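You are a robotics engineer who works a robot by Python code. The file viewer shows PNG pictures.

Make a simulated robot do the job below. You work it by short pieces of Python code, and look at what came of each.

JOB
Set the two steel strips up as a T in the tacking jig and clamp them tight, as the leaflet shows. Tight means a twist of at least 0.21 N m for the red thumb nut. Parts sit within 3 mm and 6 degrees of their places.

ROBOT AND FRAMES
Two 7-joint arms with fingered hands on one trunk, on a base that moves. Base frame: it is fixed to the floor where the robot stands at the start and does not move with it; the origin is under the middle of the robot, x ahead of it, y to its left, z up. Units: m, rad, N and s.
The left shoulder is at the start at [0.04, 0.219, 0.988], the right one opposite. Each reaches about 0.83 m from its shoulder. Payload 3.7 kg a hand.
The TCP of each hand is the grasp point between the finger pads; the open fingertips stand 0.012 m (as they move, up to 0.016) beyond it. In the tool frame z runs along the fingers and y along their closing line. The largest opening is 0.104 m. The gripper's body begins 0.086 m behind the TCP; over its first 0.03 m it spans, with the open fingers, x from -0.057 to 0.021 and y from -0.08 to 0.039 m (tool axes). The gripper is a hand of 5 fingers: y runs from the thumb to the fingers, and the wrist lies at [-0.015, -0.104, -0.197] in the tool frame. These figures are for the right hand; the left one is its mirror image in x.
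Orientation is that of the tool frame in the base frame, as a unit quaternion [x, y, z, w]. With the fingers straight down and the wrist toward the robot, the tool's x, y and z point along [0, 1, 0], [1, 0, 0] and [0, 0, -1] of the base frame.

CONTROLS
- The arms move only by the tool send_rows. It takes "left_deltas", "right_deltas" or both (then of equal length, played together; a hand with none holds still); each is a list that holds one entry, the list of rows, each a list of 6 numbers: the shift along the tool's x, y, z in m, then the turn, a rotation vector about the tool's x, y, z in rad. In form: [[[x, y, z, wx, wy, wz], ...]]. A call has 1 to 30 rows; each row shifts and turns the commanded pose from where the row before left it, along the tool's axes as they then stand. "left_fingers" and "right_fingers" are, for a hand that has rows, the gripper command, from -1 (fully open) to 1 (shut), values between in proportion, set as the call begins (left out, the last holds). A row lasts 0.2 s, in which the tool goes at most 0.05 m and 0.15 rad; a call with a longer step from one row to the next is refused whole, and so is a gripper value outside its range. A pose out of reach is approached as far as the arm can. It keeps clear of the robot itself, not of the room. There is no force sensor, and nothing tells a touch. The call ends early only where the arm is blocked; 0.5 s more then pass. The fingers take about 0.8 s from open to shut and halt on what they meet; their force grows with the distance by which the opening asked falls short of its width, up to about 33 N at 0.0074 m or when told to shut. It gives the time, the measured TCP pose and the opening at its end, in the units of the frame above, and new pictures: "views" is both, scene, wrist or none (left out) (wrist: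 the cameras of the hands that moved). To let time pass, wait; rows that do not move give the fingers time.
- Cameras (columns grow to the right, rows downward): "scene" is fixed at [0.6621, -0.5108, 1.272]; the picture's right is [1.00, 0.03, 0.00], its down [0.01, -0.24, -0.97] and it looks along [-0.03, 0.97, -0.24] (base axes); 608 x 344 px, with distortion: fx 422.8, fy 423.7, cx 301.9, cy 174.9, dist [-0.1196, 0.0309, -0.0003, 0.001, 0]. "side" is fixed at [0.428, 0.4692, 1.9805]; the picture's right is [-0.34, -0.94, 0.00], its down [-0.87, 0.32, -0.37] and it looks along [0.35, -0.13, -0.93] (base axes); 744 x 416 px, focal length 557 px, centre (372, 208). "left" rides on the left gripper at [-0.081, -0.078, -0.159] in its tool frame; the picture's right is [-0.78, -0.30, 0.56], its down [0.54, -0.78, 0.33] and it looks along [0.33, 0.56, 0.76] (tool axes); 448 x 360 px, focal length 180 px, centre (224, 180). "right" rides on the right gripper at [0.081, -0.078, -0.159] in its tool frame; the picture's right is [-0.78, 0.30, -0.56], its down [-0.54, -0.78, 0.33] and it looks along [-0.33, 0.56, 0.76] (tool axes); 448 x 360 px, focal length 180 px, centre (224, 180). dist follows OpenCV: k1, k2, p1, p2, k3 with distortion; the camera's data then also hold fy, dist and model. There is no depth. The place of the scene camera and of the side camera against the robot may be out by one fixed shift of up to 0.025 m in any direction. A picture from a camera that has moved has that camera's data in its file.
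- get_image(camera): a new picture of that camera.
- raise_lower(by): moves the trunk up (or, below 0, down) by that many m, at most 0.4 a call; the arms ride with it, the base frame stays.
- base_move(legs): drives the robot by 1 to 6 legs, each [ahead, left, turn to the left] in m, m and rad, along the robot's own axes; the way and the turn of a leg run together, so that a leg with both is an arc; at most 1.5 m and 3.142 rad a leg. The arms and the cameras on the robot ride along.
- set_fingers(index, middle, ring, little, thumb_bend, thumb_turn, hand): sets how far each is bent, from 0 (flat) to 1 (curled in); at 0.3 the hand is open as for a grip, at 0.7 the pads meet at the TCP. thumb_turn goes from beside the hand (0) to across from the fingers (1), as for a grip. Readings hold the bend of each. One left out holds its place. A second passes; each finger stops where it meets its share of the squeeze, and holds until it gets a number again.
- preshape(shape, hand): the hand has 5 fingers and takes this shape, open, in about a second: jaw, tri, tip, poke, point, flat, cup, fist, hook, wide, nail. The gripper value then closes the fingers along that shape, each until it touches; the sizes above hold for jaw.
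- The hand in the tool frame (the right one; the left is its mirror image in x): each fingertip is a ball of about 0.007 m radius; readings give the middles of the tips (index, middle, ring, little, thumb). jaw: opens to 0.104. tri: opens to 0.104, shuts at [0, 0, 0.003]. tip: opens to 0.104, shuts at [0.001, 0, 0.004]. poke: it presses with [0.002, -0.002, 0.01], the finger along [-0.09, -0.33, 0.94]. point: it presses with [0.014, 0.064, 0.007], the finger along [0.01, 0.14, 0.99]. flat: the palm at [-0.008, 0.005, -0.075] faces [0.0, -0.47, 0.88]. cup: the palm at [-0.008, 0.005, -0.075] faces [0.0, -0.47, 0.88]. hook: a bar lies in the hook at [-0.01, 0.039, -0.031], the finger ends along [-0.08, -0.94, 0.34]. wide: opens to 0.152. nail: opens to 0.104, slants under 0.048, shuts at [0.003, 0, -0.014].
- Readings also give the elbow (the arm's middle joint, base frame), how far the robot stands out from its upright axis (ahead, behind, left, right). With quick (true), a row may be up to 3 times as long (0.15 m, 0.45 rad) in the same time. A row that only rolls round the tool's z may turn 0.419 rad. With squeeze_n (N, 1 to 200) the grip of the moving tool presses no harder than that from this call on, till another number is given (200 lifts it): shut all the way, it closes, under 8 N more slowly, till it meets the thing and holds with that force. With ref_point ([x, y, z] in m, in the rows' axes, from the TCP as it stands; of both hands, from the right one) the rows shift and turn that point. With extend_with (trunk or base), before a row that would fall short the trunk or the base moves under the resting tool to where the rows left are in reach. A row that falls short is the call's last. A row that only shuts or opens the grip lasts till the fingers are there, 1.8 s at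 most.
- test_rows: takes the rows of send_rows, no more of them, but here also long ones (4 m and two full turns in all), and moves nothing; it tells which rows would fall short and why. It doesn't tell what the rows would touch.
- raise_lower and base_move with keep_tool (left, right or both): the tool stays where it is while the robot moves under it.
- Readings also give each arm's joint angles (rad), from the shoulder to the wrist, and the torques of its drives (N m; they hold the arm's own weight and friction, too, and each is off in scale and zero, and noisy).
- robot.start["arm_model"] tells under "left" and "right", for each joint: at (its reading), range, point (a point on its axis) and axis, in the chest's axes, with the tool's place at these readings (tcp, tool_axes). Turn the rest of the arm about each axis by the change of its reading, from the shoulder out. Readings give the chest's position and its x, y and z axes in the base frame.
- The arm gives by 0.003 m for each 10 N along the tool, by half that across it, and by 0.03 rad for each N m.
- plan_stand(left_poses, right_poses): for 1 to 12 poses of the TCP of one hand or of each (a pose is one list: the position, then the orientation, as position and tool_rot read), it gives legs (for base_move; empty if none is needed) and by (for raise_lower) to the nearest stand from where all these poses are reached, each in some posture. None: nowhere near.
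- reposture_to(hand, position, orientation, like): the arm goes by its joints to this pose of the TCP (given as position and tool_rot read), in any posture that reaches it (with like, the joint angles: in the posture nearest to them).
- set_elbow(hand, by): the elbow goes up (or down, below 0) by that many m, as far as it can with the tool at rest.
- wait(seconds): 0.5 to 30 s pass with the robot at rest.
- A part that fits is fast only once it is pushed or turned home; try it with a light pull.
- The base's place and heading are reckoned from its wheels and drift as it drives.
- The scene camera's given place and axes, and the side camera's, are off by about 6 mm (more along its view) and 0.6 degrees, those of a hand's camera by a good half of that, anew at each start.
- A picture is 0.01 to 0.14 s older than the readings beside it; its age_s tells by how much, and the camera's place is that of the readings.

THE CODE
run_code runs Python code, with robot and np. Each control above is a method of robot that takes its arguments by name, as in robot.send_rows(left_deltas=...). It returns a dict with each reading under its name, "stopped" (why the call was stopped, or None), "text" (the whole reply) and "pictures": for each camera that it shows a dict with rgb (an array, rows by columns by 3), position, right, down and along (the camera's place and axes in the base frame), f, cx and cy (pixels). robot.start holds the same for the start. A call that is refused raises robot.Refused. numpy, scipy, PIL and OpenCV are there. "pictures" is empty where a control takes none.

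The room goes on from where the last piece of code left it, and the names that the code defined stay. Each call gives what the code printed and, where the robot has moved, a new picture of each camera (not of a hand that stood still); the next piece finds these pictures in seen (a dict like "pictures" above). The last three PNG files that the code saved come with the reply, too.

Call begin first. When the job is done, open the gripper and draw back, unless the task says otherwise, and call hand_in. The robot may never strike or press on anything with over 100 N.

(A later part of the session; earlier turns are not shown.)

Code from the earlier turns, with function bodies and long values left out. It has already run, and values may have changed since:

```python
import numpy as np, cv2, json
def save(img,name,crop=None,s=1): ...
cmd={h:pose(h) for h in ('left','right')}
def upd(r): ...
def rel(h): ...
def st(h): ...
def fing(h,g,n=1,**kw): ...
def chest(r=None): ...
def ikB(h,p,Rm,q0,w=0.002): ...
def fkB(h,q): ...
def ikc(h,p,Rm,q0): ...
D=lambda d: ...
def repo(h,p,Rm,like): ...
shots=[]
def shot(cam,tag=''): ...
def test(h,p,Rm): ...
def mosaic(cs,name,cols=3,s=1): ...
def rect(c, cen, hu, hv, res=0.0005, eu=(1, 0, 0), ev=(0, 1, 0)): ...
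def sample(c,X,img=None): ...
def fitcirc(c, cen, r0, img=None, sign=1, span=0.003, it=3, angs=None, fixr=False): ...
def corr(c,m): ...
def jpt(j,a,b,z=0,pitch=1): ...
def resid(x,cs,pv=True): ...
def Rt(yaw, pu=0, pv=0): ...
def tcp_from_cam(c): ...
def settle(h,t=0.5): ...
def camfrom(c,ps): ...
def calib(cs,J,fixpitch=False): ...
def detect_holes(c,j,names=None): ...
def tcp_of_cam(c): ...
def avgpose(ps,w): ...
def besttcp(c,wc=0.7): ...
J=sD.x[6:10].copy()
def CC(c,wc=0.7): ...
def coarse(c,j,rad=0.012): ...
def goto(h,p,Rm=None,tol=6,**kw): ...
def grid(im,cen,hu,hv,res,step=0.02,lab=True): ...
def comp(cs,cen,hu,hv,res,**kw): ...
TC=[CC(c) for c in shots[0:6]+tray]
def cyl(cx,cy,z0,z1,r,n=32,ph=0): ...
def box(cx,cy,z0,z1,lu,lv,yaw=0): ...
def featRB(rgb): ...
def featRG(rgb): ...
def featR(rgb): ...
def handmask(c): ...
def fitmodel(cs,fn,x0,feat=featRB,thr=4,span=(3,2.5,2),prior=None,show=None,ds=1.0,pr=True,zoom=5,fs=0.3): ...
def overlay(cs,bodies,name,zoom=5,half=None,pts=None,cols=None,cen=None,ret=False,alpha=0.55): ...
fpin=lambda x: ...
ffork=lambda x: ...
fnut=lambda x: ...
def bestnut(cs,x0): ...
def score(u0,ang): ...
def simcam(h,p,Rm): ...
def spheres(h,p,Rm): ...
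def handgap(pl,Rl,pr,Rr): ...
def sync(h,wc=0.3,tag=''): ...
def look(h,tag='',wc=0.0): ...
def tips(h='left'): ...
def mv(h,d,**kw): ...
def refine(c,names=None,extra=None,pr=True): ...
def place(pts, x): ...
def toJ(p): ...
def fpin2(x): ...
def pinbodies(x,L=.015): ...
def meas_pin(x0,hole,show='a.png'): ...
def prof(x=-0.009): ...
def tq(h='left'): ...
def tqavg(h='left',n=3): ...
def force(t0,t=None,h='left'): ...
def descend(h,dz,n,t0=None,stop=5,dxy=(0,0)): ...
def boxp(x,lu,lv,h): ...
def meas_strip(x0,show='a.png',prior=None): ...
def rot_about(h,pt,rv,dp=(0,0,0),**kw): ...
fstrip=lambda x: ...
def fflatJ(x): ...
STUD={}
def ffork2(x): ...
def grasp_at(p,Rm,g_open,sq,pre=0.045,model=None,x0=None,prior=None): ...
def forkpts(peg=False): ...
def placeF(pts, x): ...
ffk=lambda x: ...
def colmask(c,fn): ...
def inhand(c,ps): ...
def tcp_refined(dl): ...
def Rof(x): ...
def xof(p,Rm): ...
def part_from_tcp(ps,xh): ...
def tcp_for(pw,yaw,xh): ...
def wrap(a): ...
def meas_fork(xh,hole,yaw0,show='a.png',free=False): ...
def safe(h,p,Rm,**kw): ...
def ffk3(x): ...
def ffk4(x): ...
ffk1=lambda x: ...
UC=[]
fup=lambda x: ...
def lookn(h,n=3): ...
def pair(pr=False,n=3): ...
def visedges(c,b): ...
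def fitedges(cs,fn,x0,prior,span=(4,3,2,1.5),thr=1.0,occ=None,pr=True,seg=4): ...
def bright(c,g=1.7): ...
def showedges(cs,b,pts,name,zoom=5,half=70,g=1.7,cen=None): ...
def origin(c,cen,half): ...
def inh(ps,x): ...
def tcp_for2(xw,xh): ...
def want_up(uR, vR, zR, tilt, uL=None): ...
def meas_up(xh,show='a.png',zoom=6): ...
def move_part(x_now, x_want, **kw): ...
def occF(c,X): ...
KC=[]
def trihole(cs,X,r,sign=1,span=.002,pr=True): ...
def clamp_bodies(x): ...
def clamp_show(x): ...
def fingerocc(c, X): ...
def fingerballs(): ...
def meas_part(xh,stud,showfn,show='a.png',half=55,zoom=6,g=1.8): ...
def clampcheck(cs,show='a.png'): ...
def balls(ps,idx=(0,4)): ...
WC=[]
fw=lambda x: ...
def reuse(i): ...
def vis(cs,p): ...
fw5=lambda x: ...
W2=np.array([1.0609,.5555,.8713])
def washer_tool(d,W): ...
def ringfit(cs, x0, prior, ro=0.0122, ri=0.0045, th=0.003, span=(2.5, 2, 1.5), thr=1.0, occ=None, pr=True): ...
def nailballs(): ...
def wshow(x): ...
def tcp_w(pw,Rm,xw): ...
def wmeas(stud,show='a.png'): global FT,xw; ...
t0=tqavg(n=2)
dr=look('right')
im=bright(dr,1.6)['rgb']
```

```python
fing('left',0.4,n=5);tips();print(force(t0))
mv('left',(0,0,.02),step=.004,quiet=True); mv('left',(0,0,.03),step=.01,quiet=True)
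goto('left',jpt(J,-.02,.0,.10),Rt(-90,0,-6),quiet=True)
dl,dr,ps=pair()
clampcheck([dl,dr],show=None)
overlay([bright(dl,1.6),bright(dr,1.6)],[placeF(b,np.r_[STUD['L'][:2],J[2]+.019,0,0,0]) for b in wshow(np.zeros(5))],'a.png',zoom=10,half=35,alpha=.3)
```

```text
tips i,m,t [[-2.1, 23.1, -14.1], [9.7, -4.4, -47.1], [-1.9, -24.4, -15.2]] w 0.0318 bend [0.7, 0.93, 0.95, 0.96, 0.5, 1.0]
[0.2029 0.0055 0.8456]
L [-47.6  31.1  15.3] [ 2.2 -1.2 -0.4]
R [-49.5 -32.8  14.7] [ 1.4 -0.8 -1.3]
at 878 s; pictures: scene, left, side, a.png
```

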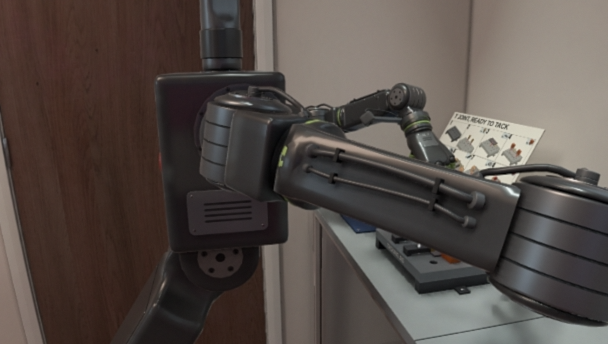

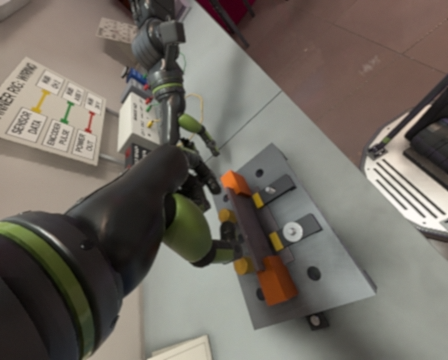

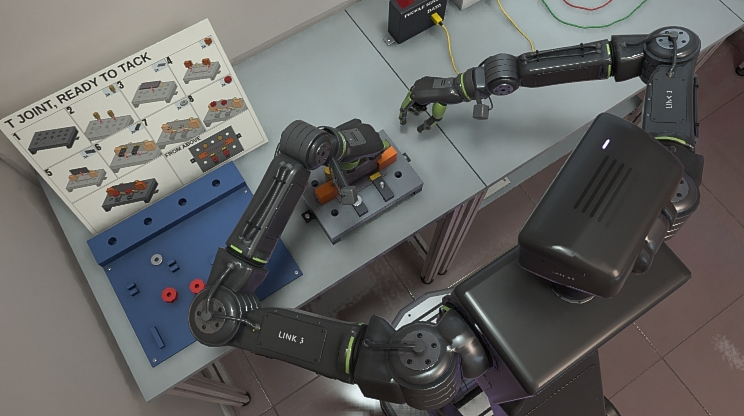

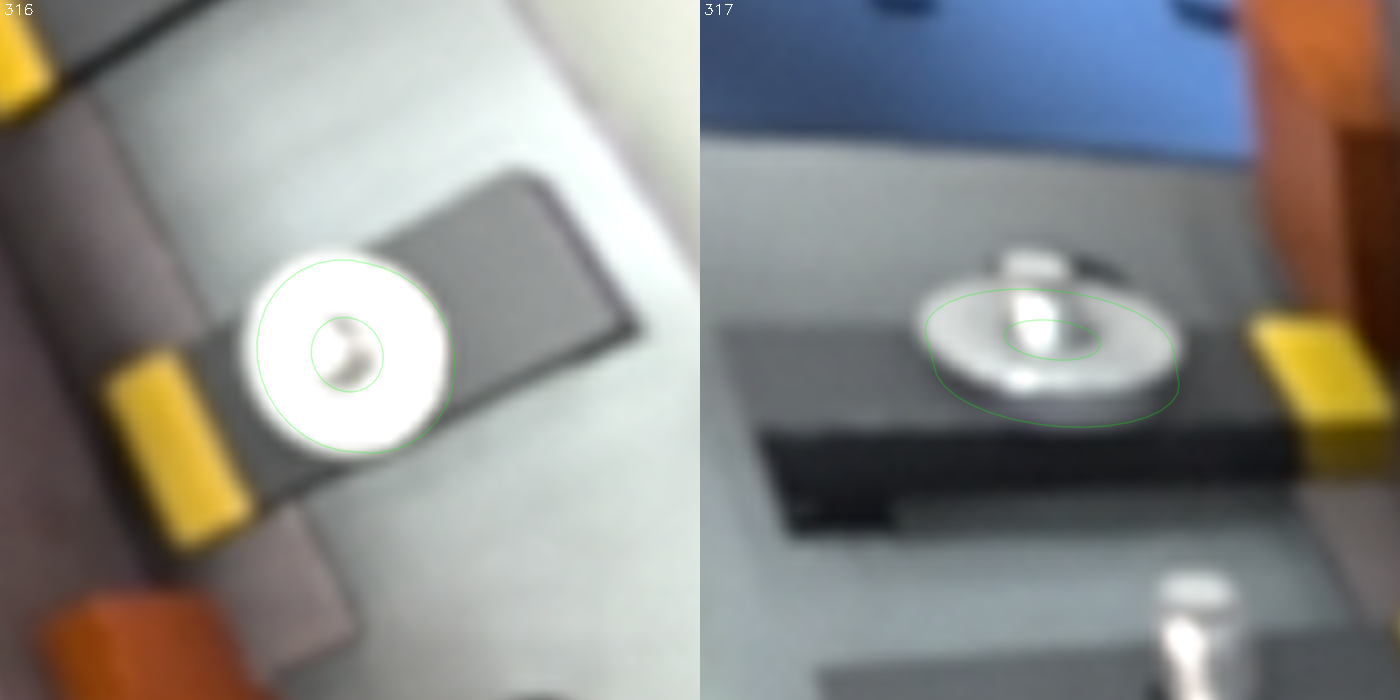

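```python
q0=np.array([1.16,1.23,-1.23,1.2,1.5,-0.83,-0.07])
for yaw in (0,20,40,60,75,90,100):
    q,e=ikc('left',[W2[0],W2[1],.86],D(yaw),q0);q0=q
    p,Rm,pts=fkB('left',q);print(yaw,round(e,4),np.round(q,2),'elb',np.round(pts[3],2),'wr',np.round(pts[5],2))
q0=np.array([1.16,1.23,-1.23,1.2,1.5,-0.83,-0.07])
for yaw in (-40,-50,-55):
    q,e=ikc('left',[W2[0],W2[1],.86],D(yaw),q0);q0=q
    p,Rm,pts=fkB('left',q);print(yaw,round(e,4),np.round(q,2),'elb',np.round(pts[3],2),'wr',np.round(pts[5],2))
safe('left',[.96,.30,1.0],D(-30),quiet=True,left_fingers=.35)
safe('left',[1.04,.53,.96],D(0),quiet=True);st('left')
test('left',[1.06,.555,.94],D(90))
```

```text
0 0.0 [ 0.65  1.16 -0.71  1.27  1.29 -0.82 -0.04] elb [0.67 0.54 1.1 ] wr [0.96 0.57 1.06]
20 0.0 [ 0.73  1.19 -0.86  1.39  0.95 -0.86  0.61] elb [0.67 0.54 1.11] wr [0.96 0.53 1.06]
40 0.0 [ 0.85  1.15 -1.02  1.43  0.74 -1.05  1.1 ] elb [0.69 0.54 1.11] wr [0.97 0.5  1.06]
60 0.0 [ 1.01  1.09 -1.2   1.38  0.69 -1.27  1.47] elb [0.71 0.53 1.11] wr [1.   0.47 1.06]
75 0.0 [ 1.13  1.01 -1.34  1.3   0.73 -1.41  1.7 ] elb [0.74 0.52 1.12] wr [1.02 0.46 1.06]
90 0.0 [ 1.23  0.93 -1.48  1.17  0.83 -1.52  1.91] elb [0.77 0.5  1.13] wr [1.05 0.45 1.06]
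100 0.0 [ 1.29  0.86 -1.55  1.06  0.91 -1.57  2.02] elb [0.78 0.49 1.13] wr [1.06 0.45 1.06]
-40 0.0 [ 0.84  0.94 -0.54  0.77  1.61 -1.26 -1.19] elb [0.73 0.51 1.08] wr [0.99 0.63 1.06]
-50 0.0 [ 0.99  0.88 -0.63  0.54  1.64 -1.38 -1.45] elb [0.76 0.49 1.09] wr [1.01 0.65 1.06]
-55 0.0002 [ 1.08  0.81 -0.64  0.37  1.59 -1.45 -1.61] elb [0.78 0.48 1.1 ] wr [1.01 0.65 1.06]
left p [1.0395 0.5302 0.9619] err mm [-0.5  0.2  1.9] deg [-0.25 -0.05 -0.46] w 0.0334 elb [0.64 0.56 1.15] q [ 1.    1.38 -0.98  1.55  1.37 -0.96  0.16]
every row is in reach
left fingertips at the last pose, as now bent (base frame): [[0.895, 0.813, 0.956], [0.891, 0.783, 0.989], [0.876, 0.777, 0.998], [0.865, 0.773, 1.004], [0.906, 0.766, 0.957]]
at 883 s; pictures: scene, left, side
```

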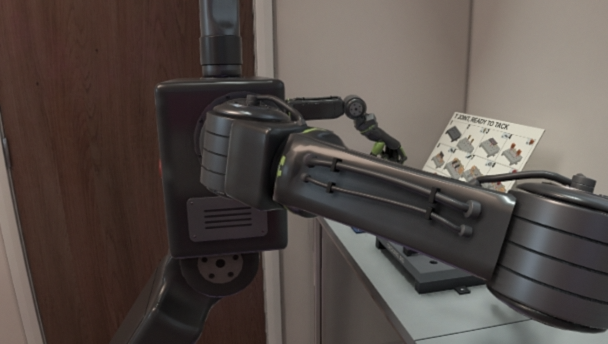

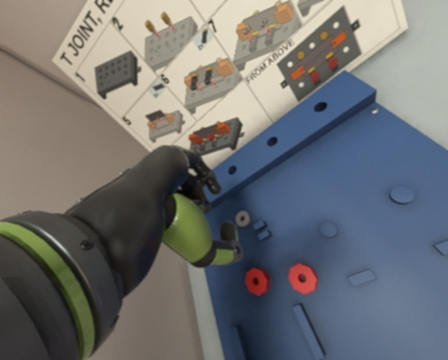

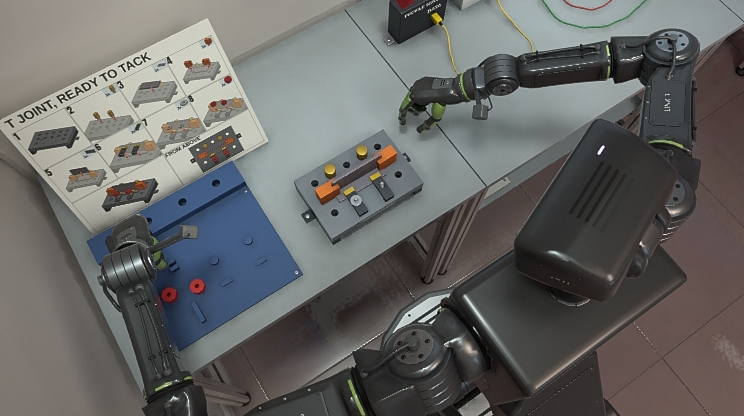

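```python
Rg=D(90);MID=np.array([-.003,-.0008,0])
gw=np.r_[W2[:2],0]-Rg@MID
safe('left',[gw[0],gw[1],.94],Rg,quiet=True);d=sync('left');st('left');washer_tool(d,W2)
goto('left',[gw[0],gw[1],.895],Rg,step=.008,quiet=True);d=sync('left');washer_tool(d,W2)
goto('left',[gw[0],gw[1],.873],Rg,step=.004,quiet=True);d=sync('left');st('left');tips()
a,t=washer_tool(d,W2)
overlay([bright(d,1.8)],balls(d['best'])+[cyl(*a,.8686,.8715,.0125)],'a.png',zoom=7,half=70,alpha=.4)
```

```text
left p [1.0585 0.555  0.9411] err mm [-0.8 -0.9 -0.3] deg [ 0.04  0.03 -0.01] w 0.0334 elb [0.75 0.51 1.11] q [ 1.15  0.95 -1.04  1.29  0.65 -1.81  1.71]
washer [1.0613 0.5561] in tool [-1.8  0.4 71.8]
washer [1.061  0.5555] in tool [-4.4 -0.4 25.7]
left p [1.0585 0.5562 0.875 ] err mm [-0.4 -0.5  0.9] deg [ 0.   -0.1   0.01] w 0.0334 elb [0.75 0.5  1.09] q [ 1.03  0.92 -1.05  1.23  0.61 -1.68  1.78]
 tips i,m,t [[-1.8, 24.6, -14.1], [9.7, -4.4, -47.1], [-1.1, -25.2, -14.9]] w 0.0334 bend [0.69, 0.93, 0.95, 0.96, 0.5, 1.0]
washer [1.0614 0.5561] in tool [-2.4 -0.8  4.4]
at 891 s; pictures: scene, left, side, a.png
```

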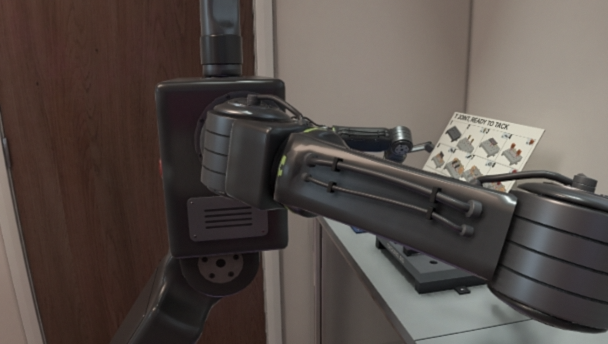

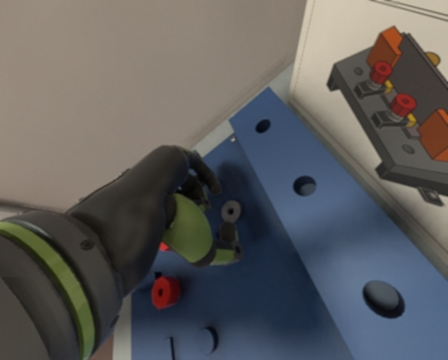

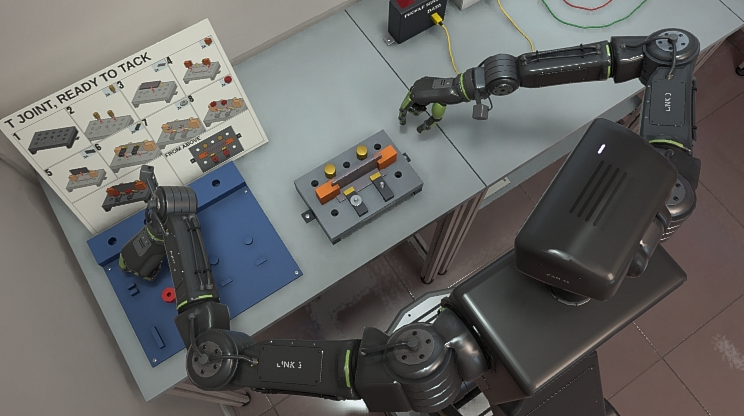

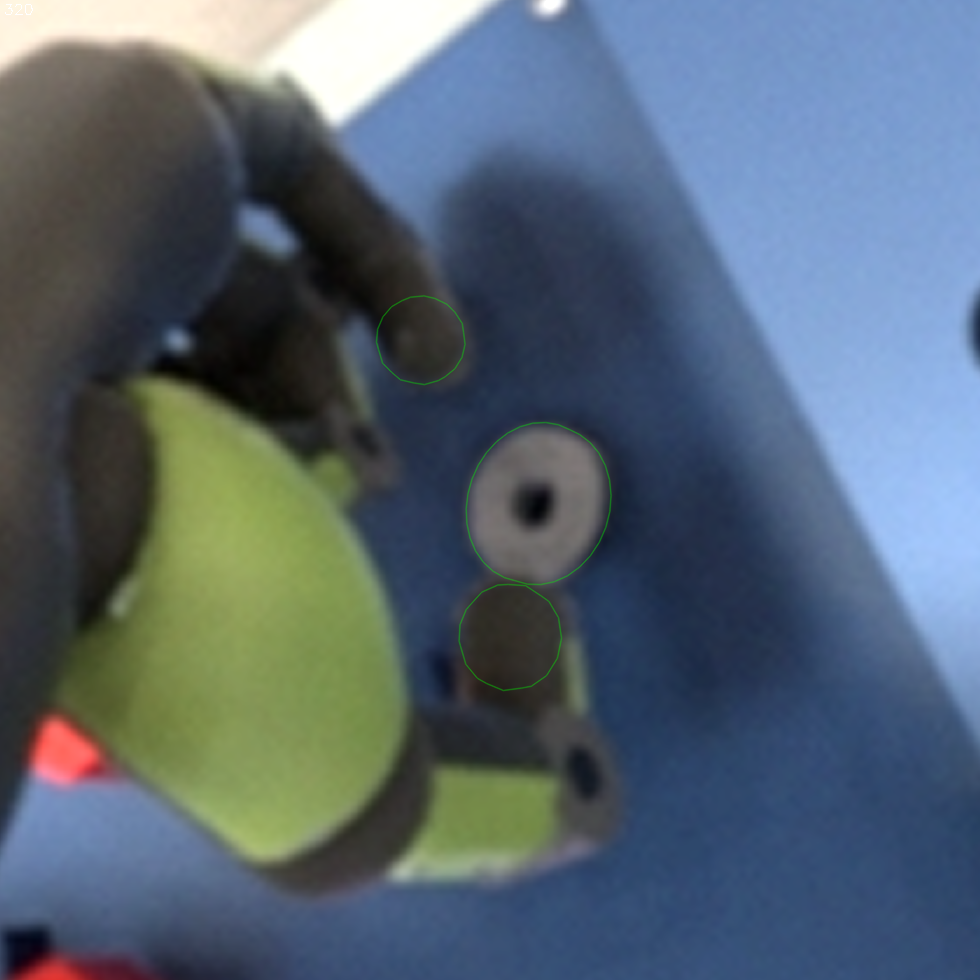

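```python
mv('left',(.0004,0,-.008),step=.002,quiet=True)
t0=tqavg(n=2)
hit=descend('left',.0015,5,t0,stop=2.5)
d=look('left');st('left');tips();a,t=washer_tool(d,W2)
```

```text
cmd z 0.8646 meas z 0.8648 err [-0.4 -0.3  0.2] F [-0.3 -0.3  0.5]
  cmd z 0.8631 meas z 0.8623 err [-1.3  0.1 -0.8] F [-0.3 -0.2  0.6]
  cmd z 0.8616 meas z 0.8619 err [-1.5  0.   0.3] F [-0.4 -0.   0.3]
  cmd z 0.8601 meas z 0.8605 err [-2.  -0.4  0.4] F [-0.2 -0.2  0.3]
  cmd z 0.8586 meas z 0.8577 err [-1.1  0.9 -0.9] F [0.7 0.8 1.5]
left p [1.0582 0.5576 0.8577] err mm [-1.1  0.9 -0.9] deg [ 0.1  -0.22  0.01] w 0.0336 elb [0.75 0.5  1.08] q [ 1.01  0.9  -1.05  1.21  0.6  -1.65  1.79]
 tips i,m,t [[-1.8, 24.6, -14.1], [9.7, -4.4, -47.1], [-1.1, -25.2, -14.9]] w 0.0336 bend [0.69, 0.93, 0.95, 0.96, 0.5, 1.0]
washer [1.0611 0.5562] in tool [ -2.2  -0.7 -11.3]
at 896 s; pictures: scene, left, side
```

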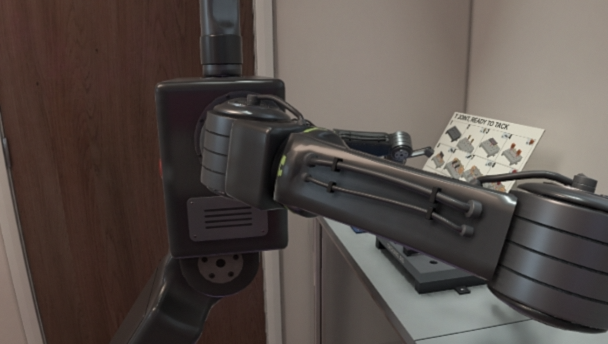

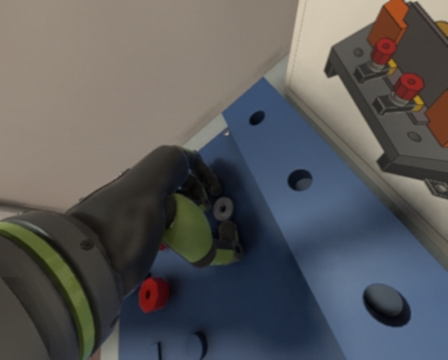

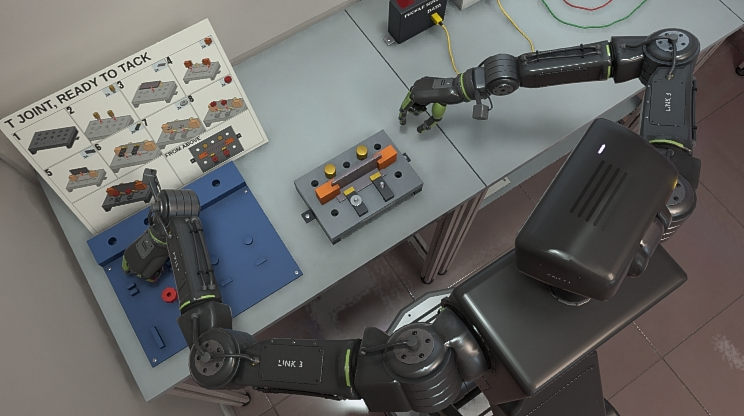

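```python
hit=descend('left',.001,1,t0,stop=2.5)
d=look('left');a,t=washer_tool(d,W2)
fing('left',1,squeeze_n=5);settle('left');st('left');tips();d0=look('left');washer_tool(d0,W2)
mv('left',(0,0,.008),step=.004,quiet=True)
mv('left',(0,0,.024),step=.008,quiet=True);settle('left');d2=look('left');tips()
ims=[]
for d in (d0,d2):
    ims+=overlay([bright(d,2.2)],balls(d['best']),'a.png',zoom=9,half=40,alpha=.2,ret=True)
mosaic(ims,'a.png',2)
```

```text
cmd z 0.8576 meas z 0.8577 err [-1.   0.9  0.1] F [-0.1  0.2  3.6]
washer [1.0612 0.5562] in tool [ -2.3  -0.7 -11.3]
left p [1.0582 0.5551 0.8595] err mm [-1.1 -1.7  1.9] deg [ 0.1  -0.22  0.01] w 0.0197 elb [0.75 0.5  1.08] q [ 1.01  0.9  -1.05  1.21  0.6  -1.65  1.79]
 tips i,m,t [[-3.3, 15.8, -13.3], [9.5, -3.9, -50.5], [-2.1, -18.8, -15.6]] w 0.0197 bend [0.73, 0.95, 0.97, 0.98, 0.5, 1.0]
washer [1.0604 0.5564] in tool [ -1.7   1.1 -10.6]
 tips i,m,t [[-2.9, 16.1, -12.9], [9.1, -2.5, -57.1], [-1.6, -18.1, -15.1]] w 0.0177 bend [0.72, 0.99, 1.0, 1.0, 0.5, 1.0]
at 900 s; pictures: scene, left, side, a.png
```

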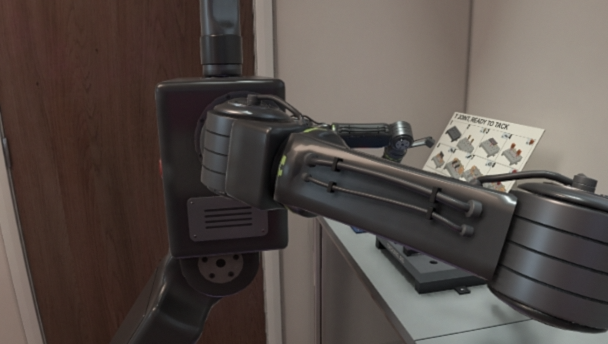

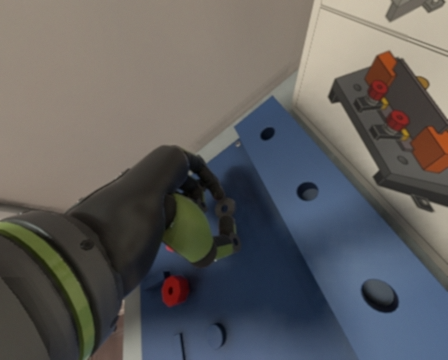

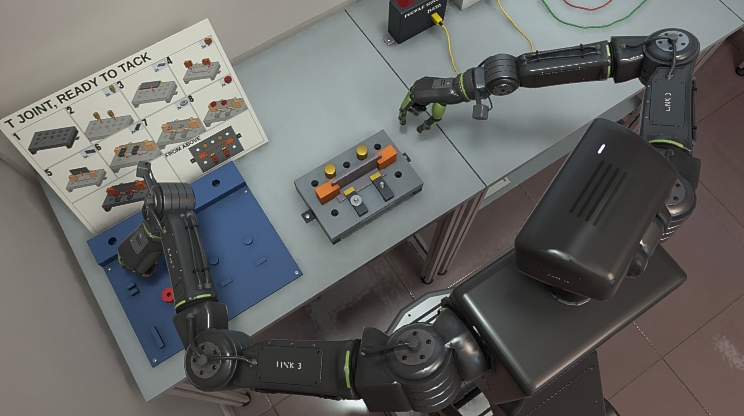

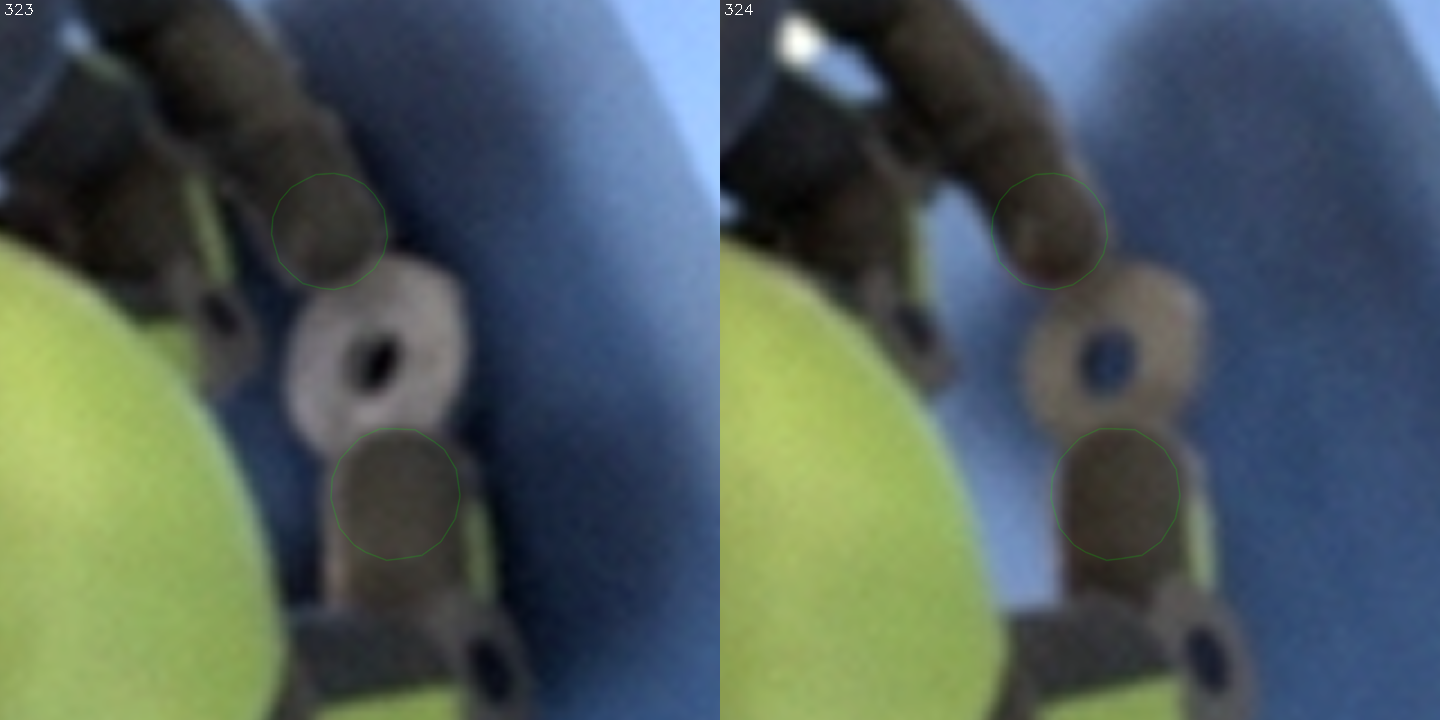

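```python
mv('left',(-0.02,-.02,.04),step=.012,quiet=True)
safe('left',[.98,.42,.94],D(0),step=.02,astep=.12,quiet=True)
safe('left',[.94,.28,.985],D(-22),step=.02,quiet=True)
safe('left',jpt(J,-.04,.01,.08),D(-22),step=.02,quiet=True)
safe('left',jpt(J,-.04,.01,.062),D(-22),step=.008,quiet=True)
P1=pair();tips()
safe('left',jpt(J,-.048,.01,.055),D(-55),step=.008,astep=.08,quiet=True)
P2=pair();tips()
FT=nailballs()
IH=[inhand(c,ps) for dl,dr,ps in (P1,P2) for c in (dl,dr)]
xw,pts=ringfit(IH,[-.0013,-.004,.0083,0,0],[.003,.003,.003,.3,.2],ro=.0117,th=.005,span=(4,3,2.5,2,1.5),occ=fingerocc)
overlay([bright(c,1.6) for c in IH],wshow(xw),'a.png',zoom=12,half=26,alpha=.4,cols=2,pts=pts)
```

```text
tips i,m,t [[-3.0, 15.4, -14.2], [9.1, -2.5, -57.1], [-1.6, -18.1, -15.1]] w 0.0185 bend [0.73, 0.99, 1.0, 1.0, 0.5, 1.0]
 tips i,m,t [[-3.0, 15.4, -14.2], [9.1, -2.5, -57.1], [-1.6, -18.1, -15.1]] w 0.0185 bend [0.73, 0.99, 1.0, 1.0, 0.5, 1.0]
ring [-0.6 -3.2  9.4] [-3.7  0.1] med 0.29
at 914 s; pictures: scene, left, side, a.png
```

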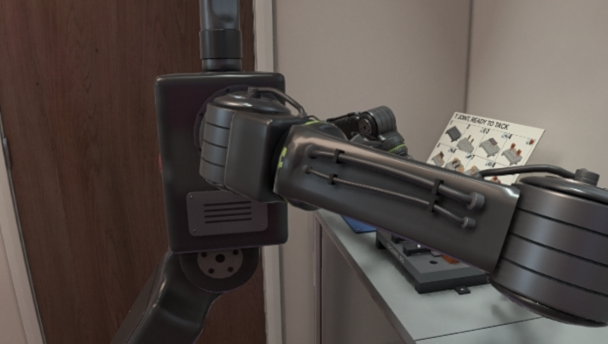

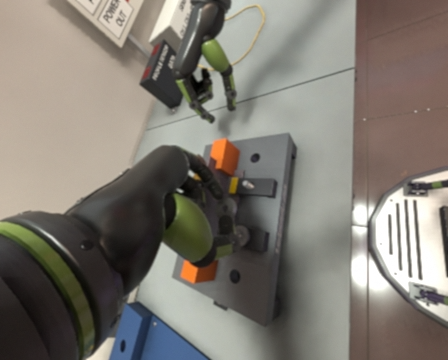

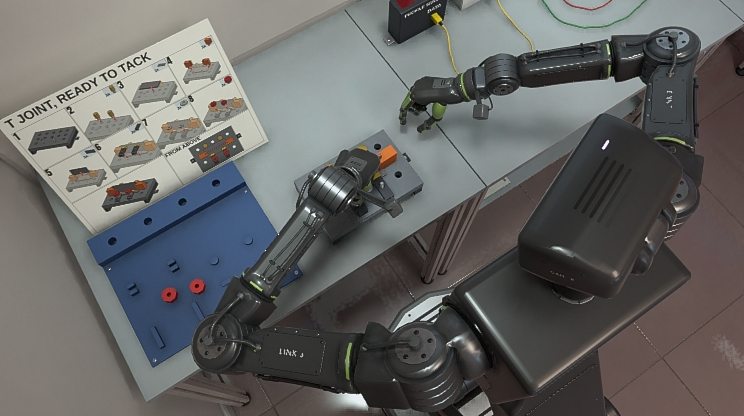

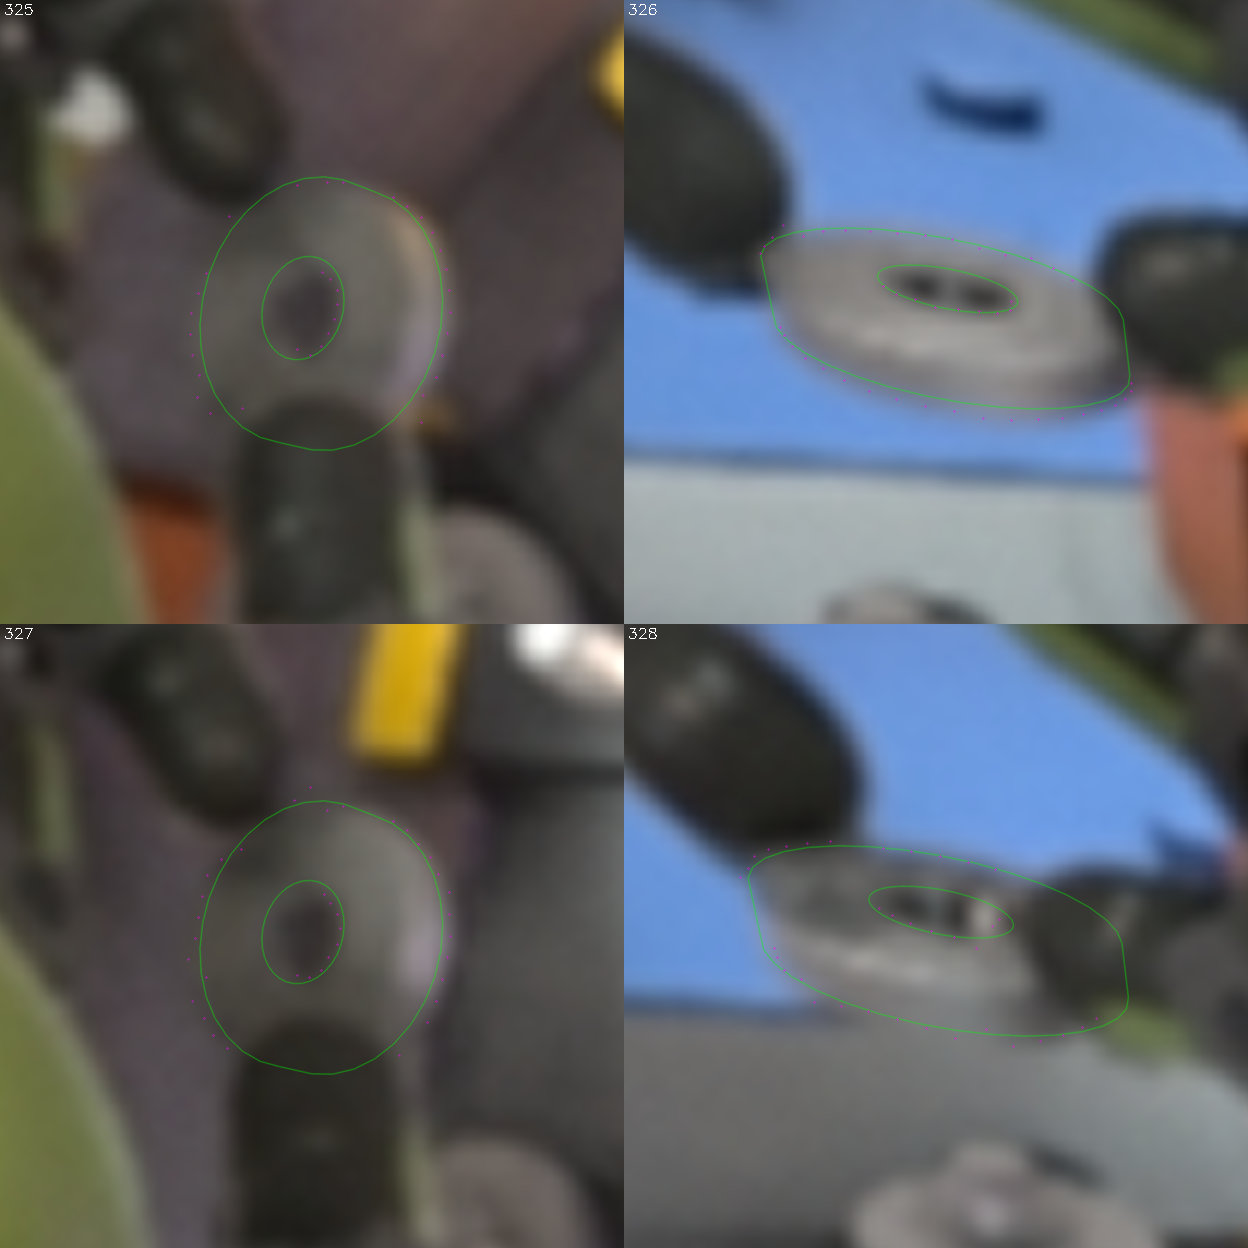

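```python
Rw=Rt(-108,0,-3)
pw=tcp_w(STUD['R']+[0,0,.03],Rw,xw);print(handgap(pw-[0,0,.035],Rw,*cmd['right']))
safe('left',pw,Rw,step=.012,astep=.1,quiet=True)
goto('left',tcp_w(STUD['R']+[0,0,.012],Rw,xw),Rw,step=.005,quiet=True)
xn,p,ps=wmeas('R',show=None)
e=toJ(p[:3])-toJ(STUD['R']);e0=toJ(part_from_tcp(ps,np.r_[xw,0])[:3])-toJ(STUD['R']);e=(e+e0)/2
mv('left',(-e[0]-.0003,-e[1],.008-e[2]),step=.002,quiet=True)
xn,p,ps=wmeas('R')
```

```text
0.07075768427331863
ring [-1.  -2.8  8.9] [-3.6 -2.6] med 0.23
old [ 0.6 -0.8 38.3]
new [ 1.1 -0.6 37.8]
 tips i,m,t [[-2.4, 15.5, -14.2], [9.1, -2.5, -57.1], [-1.6, -18.1, -15.1]] w 0.0186 bend [0.73, 0.99, 1.0, 1.0, 0.5, 1.0]
ring [-0.9 -2.6  8.5] [-3.4 -2.7] med 0.37
old [ 0.  -0.1 36.3]
new [ 0.7 -0.1 35.4]
 tips i,m,t [[-2.4, 15.5, -14.2], [9.1, -2.5, -57.1], [-1.6, -18.1, -15.1]] w 0.0186 bend [0.73, 0.99, 1.0, 1.0, 0.5, 1.0]
at 920 s; pictures: scene, left, side, a.png
```

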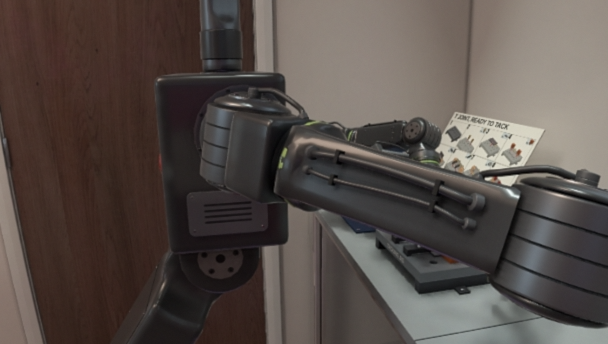

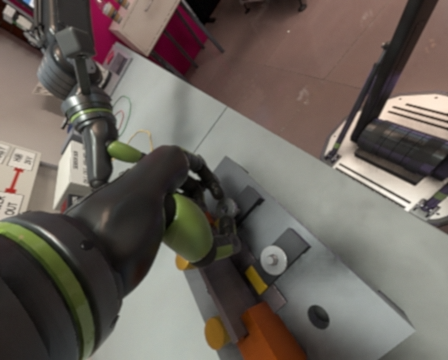

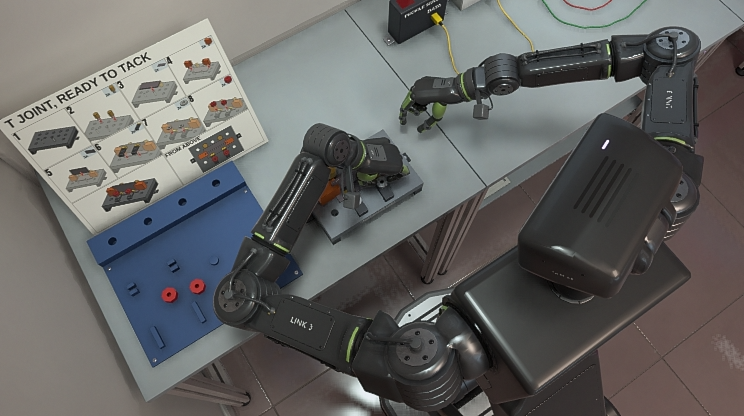

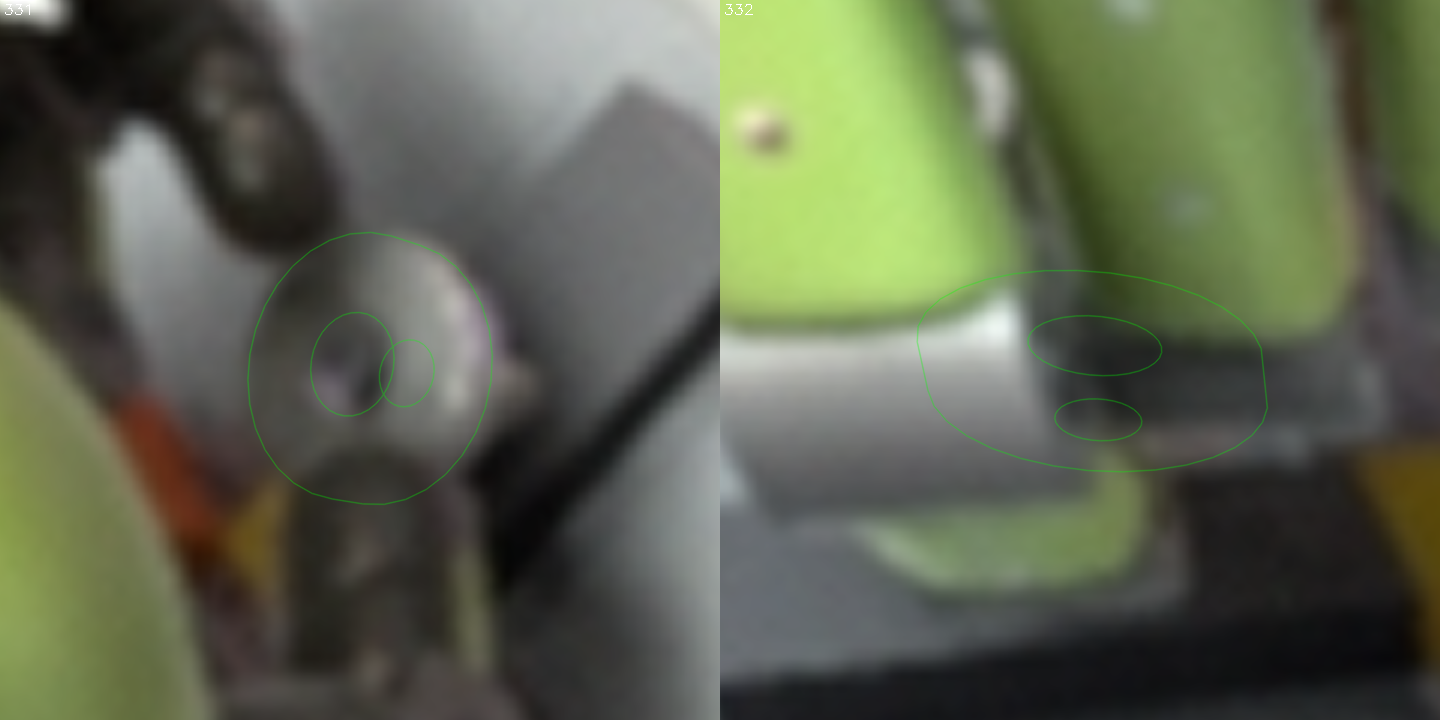

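```python
mv('left',(-.0005,0.0,-.001),step=.002,quiet=True)
t0=tqavg(n=2)
hit=descend('left',.0015,6,t0,stop=2.5)
xn,p,ps=wmeas('R')
```

```text
cmd z 0.9307 meas z 0.9287 err [ 0.5 -2.4 -2. ] F [-0.1  0.8  1. ]
  cmd z 0.9292 meas z 0.9295 err [-0.2 -3.2  0.3] F [-0.3  0.8  0.9]
  cmd z 0.9277 meas z 0.9260 err [ 1.4 -0.8 -1.7] F [-0.4  0.3  0.4]
  cmd z 0.9262 meas z 0.9256 err [-0.2 -2.  -0.6] F [-0.2  0.8  0.9]
  cmd z 0.9247 meas z 0.9226 err [-0.8 -1.3 -2.1] F [-0.   0.4  0.7]
  cmd z 0.9232 meas z 0.9206 err [ 0.3 -1.8 -2.6] F [0.1 0.5 0.7]
ring [-0.8 -2.9  9. ] [2.1 0. ] med 0.37
old [-1.2 -0.9 25.4]
new [-0.9 -0.8 25. ]
 tips i,m,t [[-2.8, 16.7, -13.9], [9.1, -2.5, -57.1], [-1.6, -18.1, -15.1]] w 0.0177 bend [0.73, 0.99, 1.0, 1.0, 0.5, 1.0]
at 925 s; pictures: scene, left, side, a.png
```

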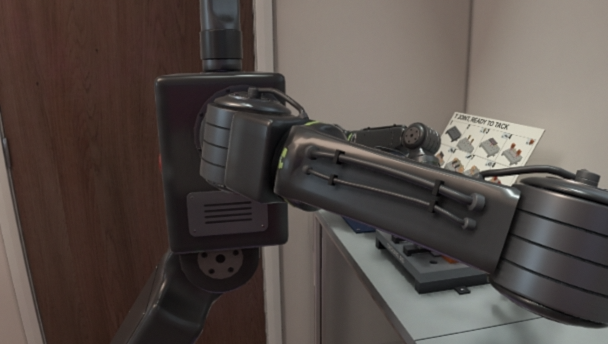

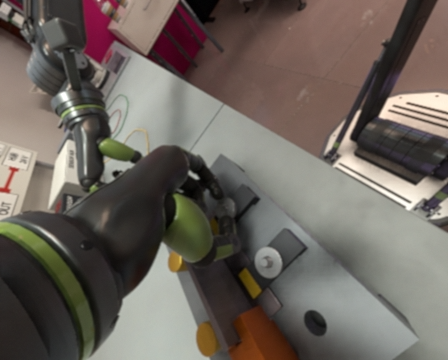

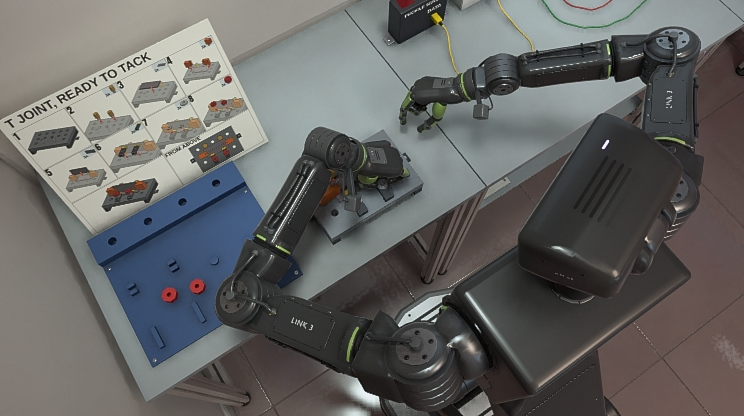

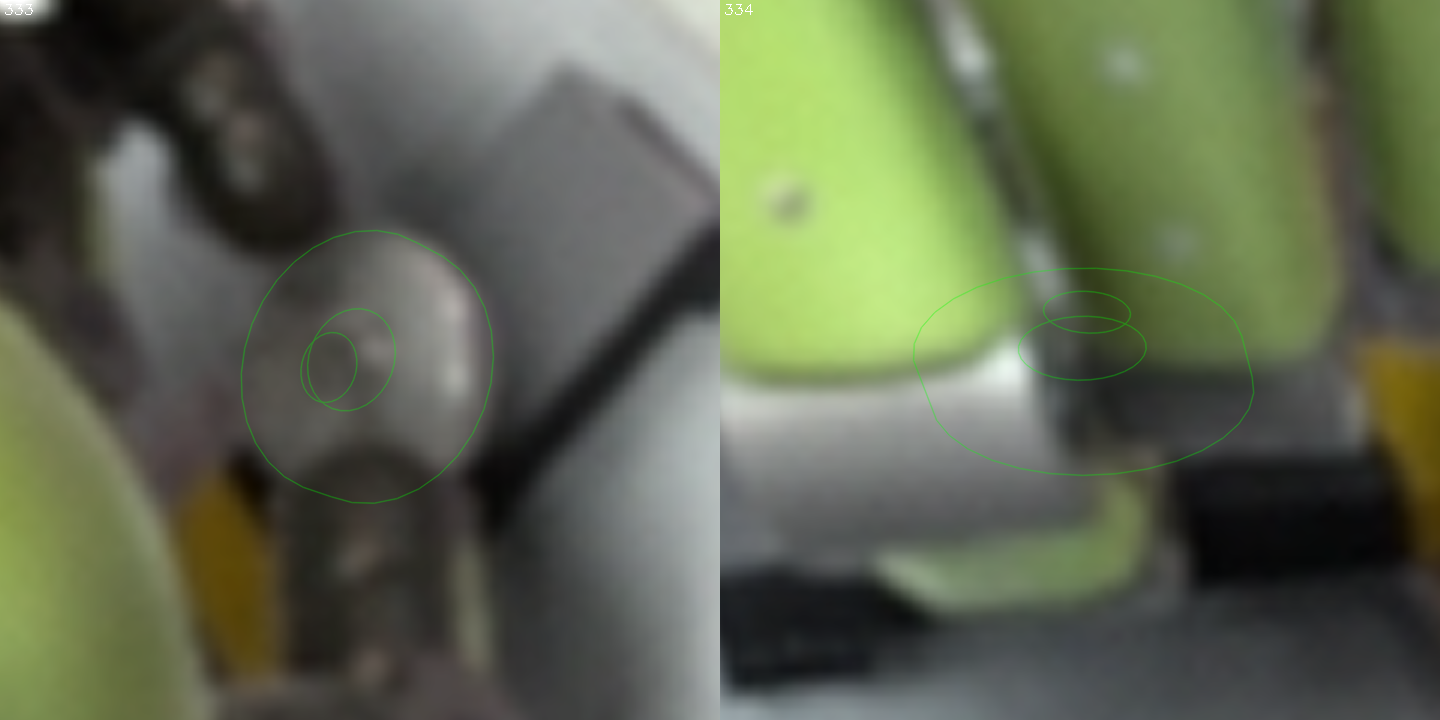

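```python
fing('left',0.4,n=5);tips();print(force(t0))
mv('left',(0,0,.02),step=.004,quiet=True); mv('left',(0,0,.03),step=.01,quiet=True)
goto('left',jpt(J,-.02,.0,.10),Rt(-90,0,-6),quiet=True)
dl,dr,ps=pair()
clampcheck([dl,dr],show=None)
overlay([bright(dl,1.2),bright(dr,1.2)],[placeF(b,np.r_[STUD[k][:2],J[2]+.0195,0,0,0]) for k in 'LR' for b in wshow(np.zeros(5))],'a.png',zoom=7,half=55,alpha=.3)
```

```text
tips i,m,t [[-2.4, 22.9, -13.1], [8.6, -3.8, -47.6], [-2.2, -24.1, -14.9]] w 0.0306 bend [0.7, 0.93, 0.95, 0.96, 0.5, 1.0]
[0.0442 0.148  0.295 ]
L [-47.4  31.1  15.1] [ 2.4 -1.2 -0.3]
R [-49.4 -33.   14.9] [ 1.9 -1.6 -1.5]
at 931 s; pictures: scene, left, side, a.png
```

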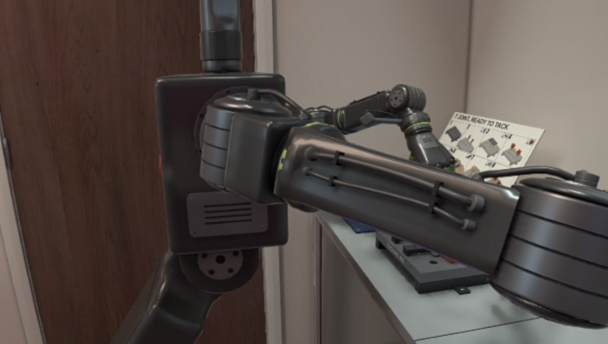

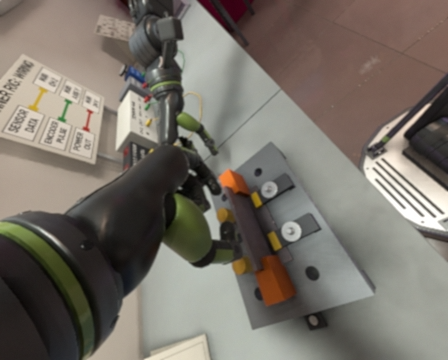

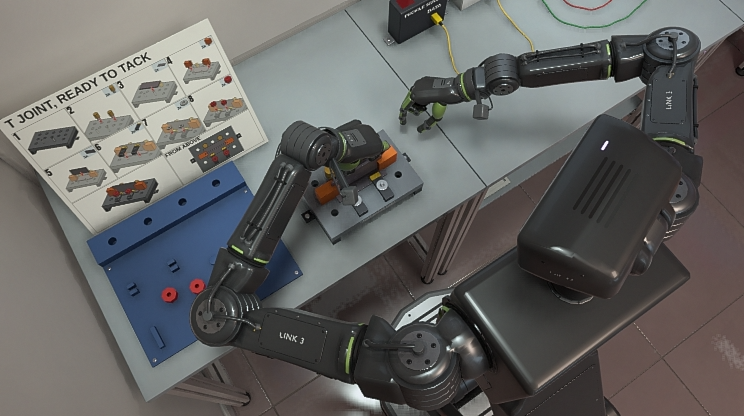

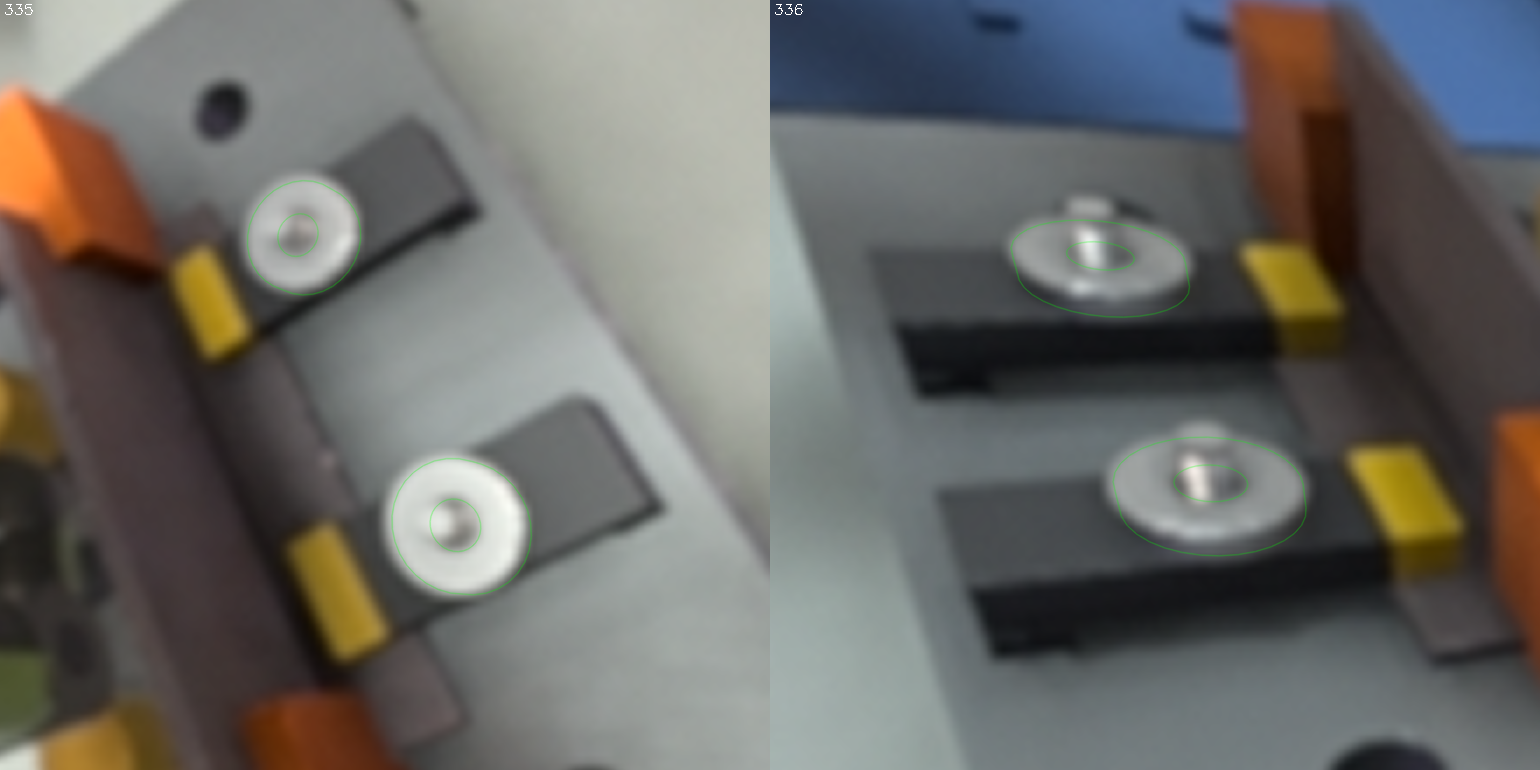

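```python
im=shots[318]['rgb'];save(cv2.resize(np.clip(im[0:240,230:448].astype(float)*1.4,0,255).astype(np.uint8),None,fx=4,fy=4,interpolation=cv2.INTER_CUBIC),'a.png')
ALLT2=WC+[reuse(i) for i in (257,262,295,296,297,301,302,318,319,320,324)]+list(TC)+list(KC)+list(UC)
N1=np.array([.9733,.563,.876,.8885,.015,.53]);N2=np.array([.9588,.5086,.876,.8885,.015,.44])
fnut2=lambda x:[cyl(x[0],x[1],x[2],x[3],x[4],8,x[5]),cyl(x[0],x[1],.8655,x[2],x[6])]
vv=[c for c in vis(ALLT2,[N2[0],N2[1],.882])]
print([c['id'] for c in vv])
n2=fitmodel(vv,fnut2,np.r_[N2,.009],feat=featRG,show='b.png',zoom=6,prior=[.01,.01,.01,.01,.01,1,.003])
```

```text
[289, 290, 291, 292, 293, 294, 257, 262, 295, 296, 297, 301, 302, 318, 319, 320, 324, 0, 2, 3, 4, 29, 30, 31, 32, 34, 35, 234, 193, 194, 195, 196]
[0.9586 0.5084 0.8788 0.888  0.0152 0.4281 0.0078] n 2094 med px 0.38
at 931 s; pictures: a.png
```

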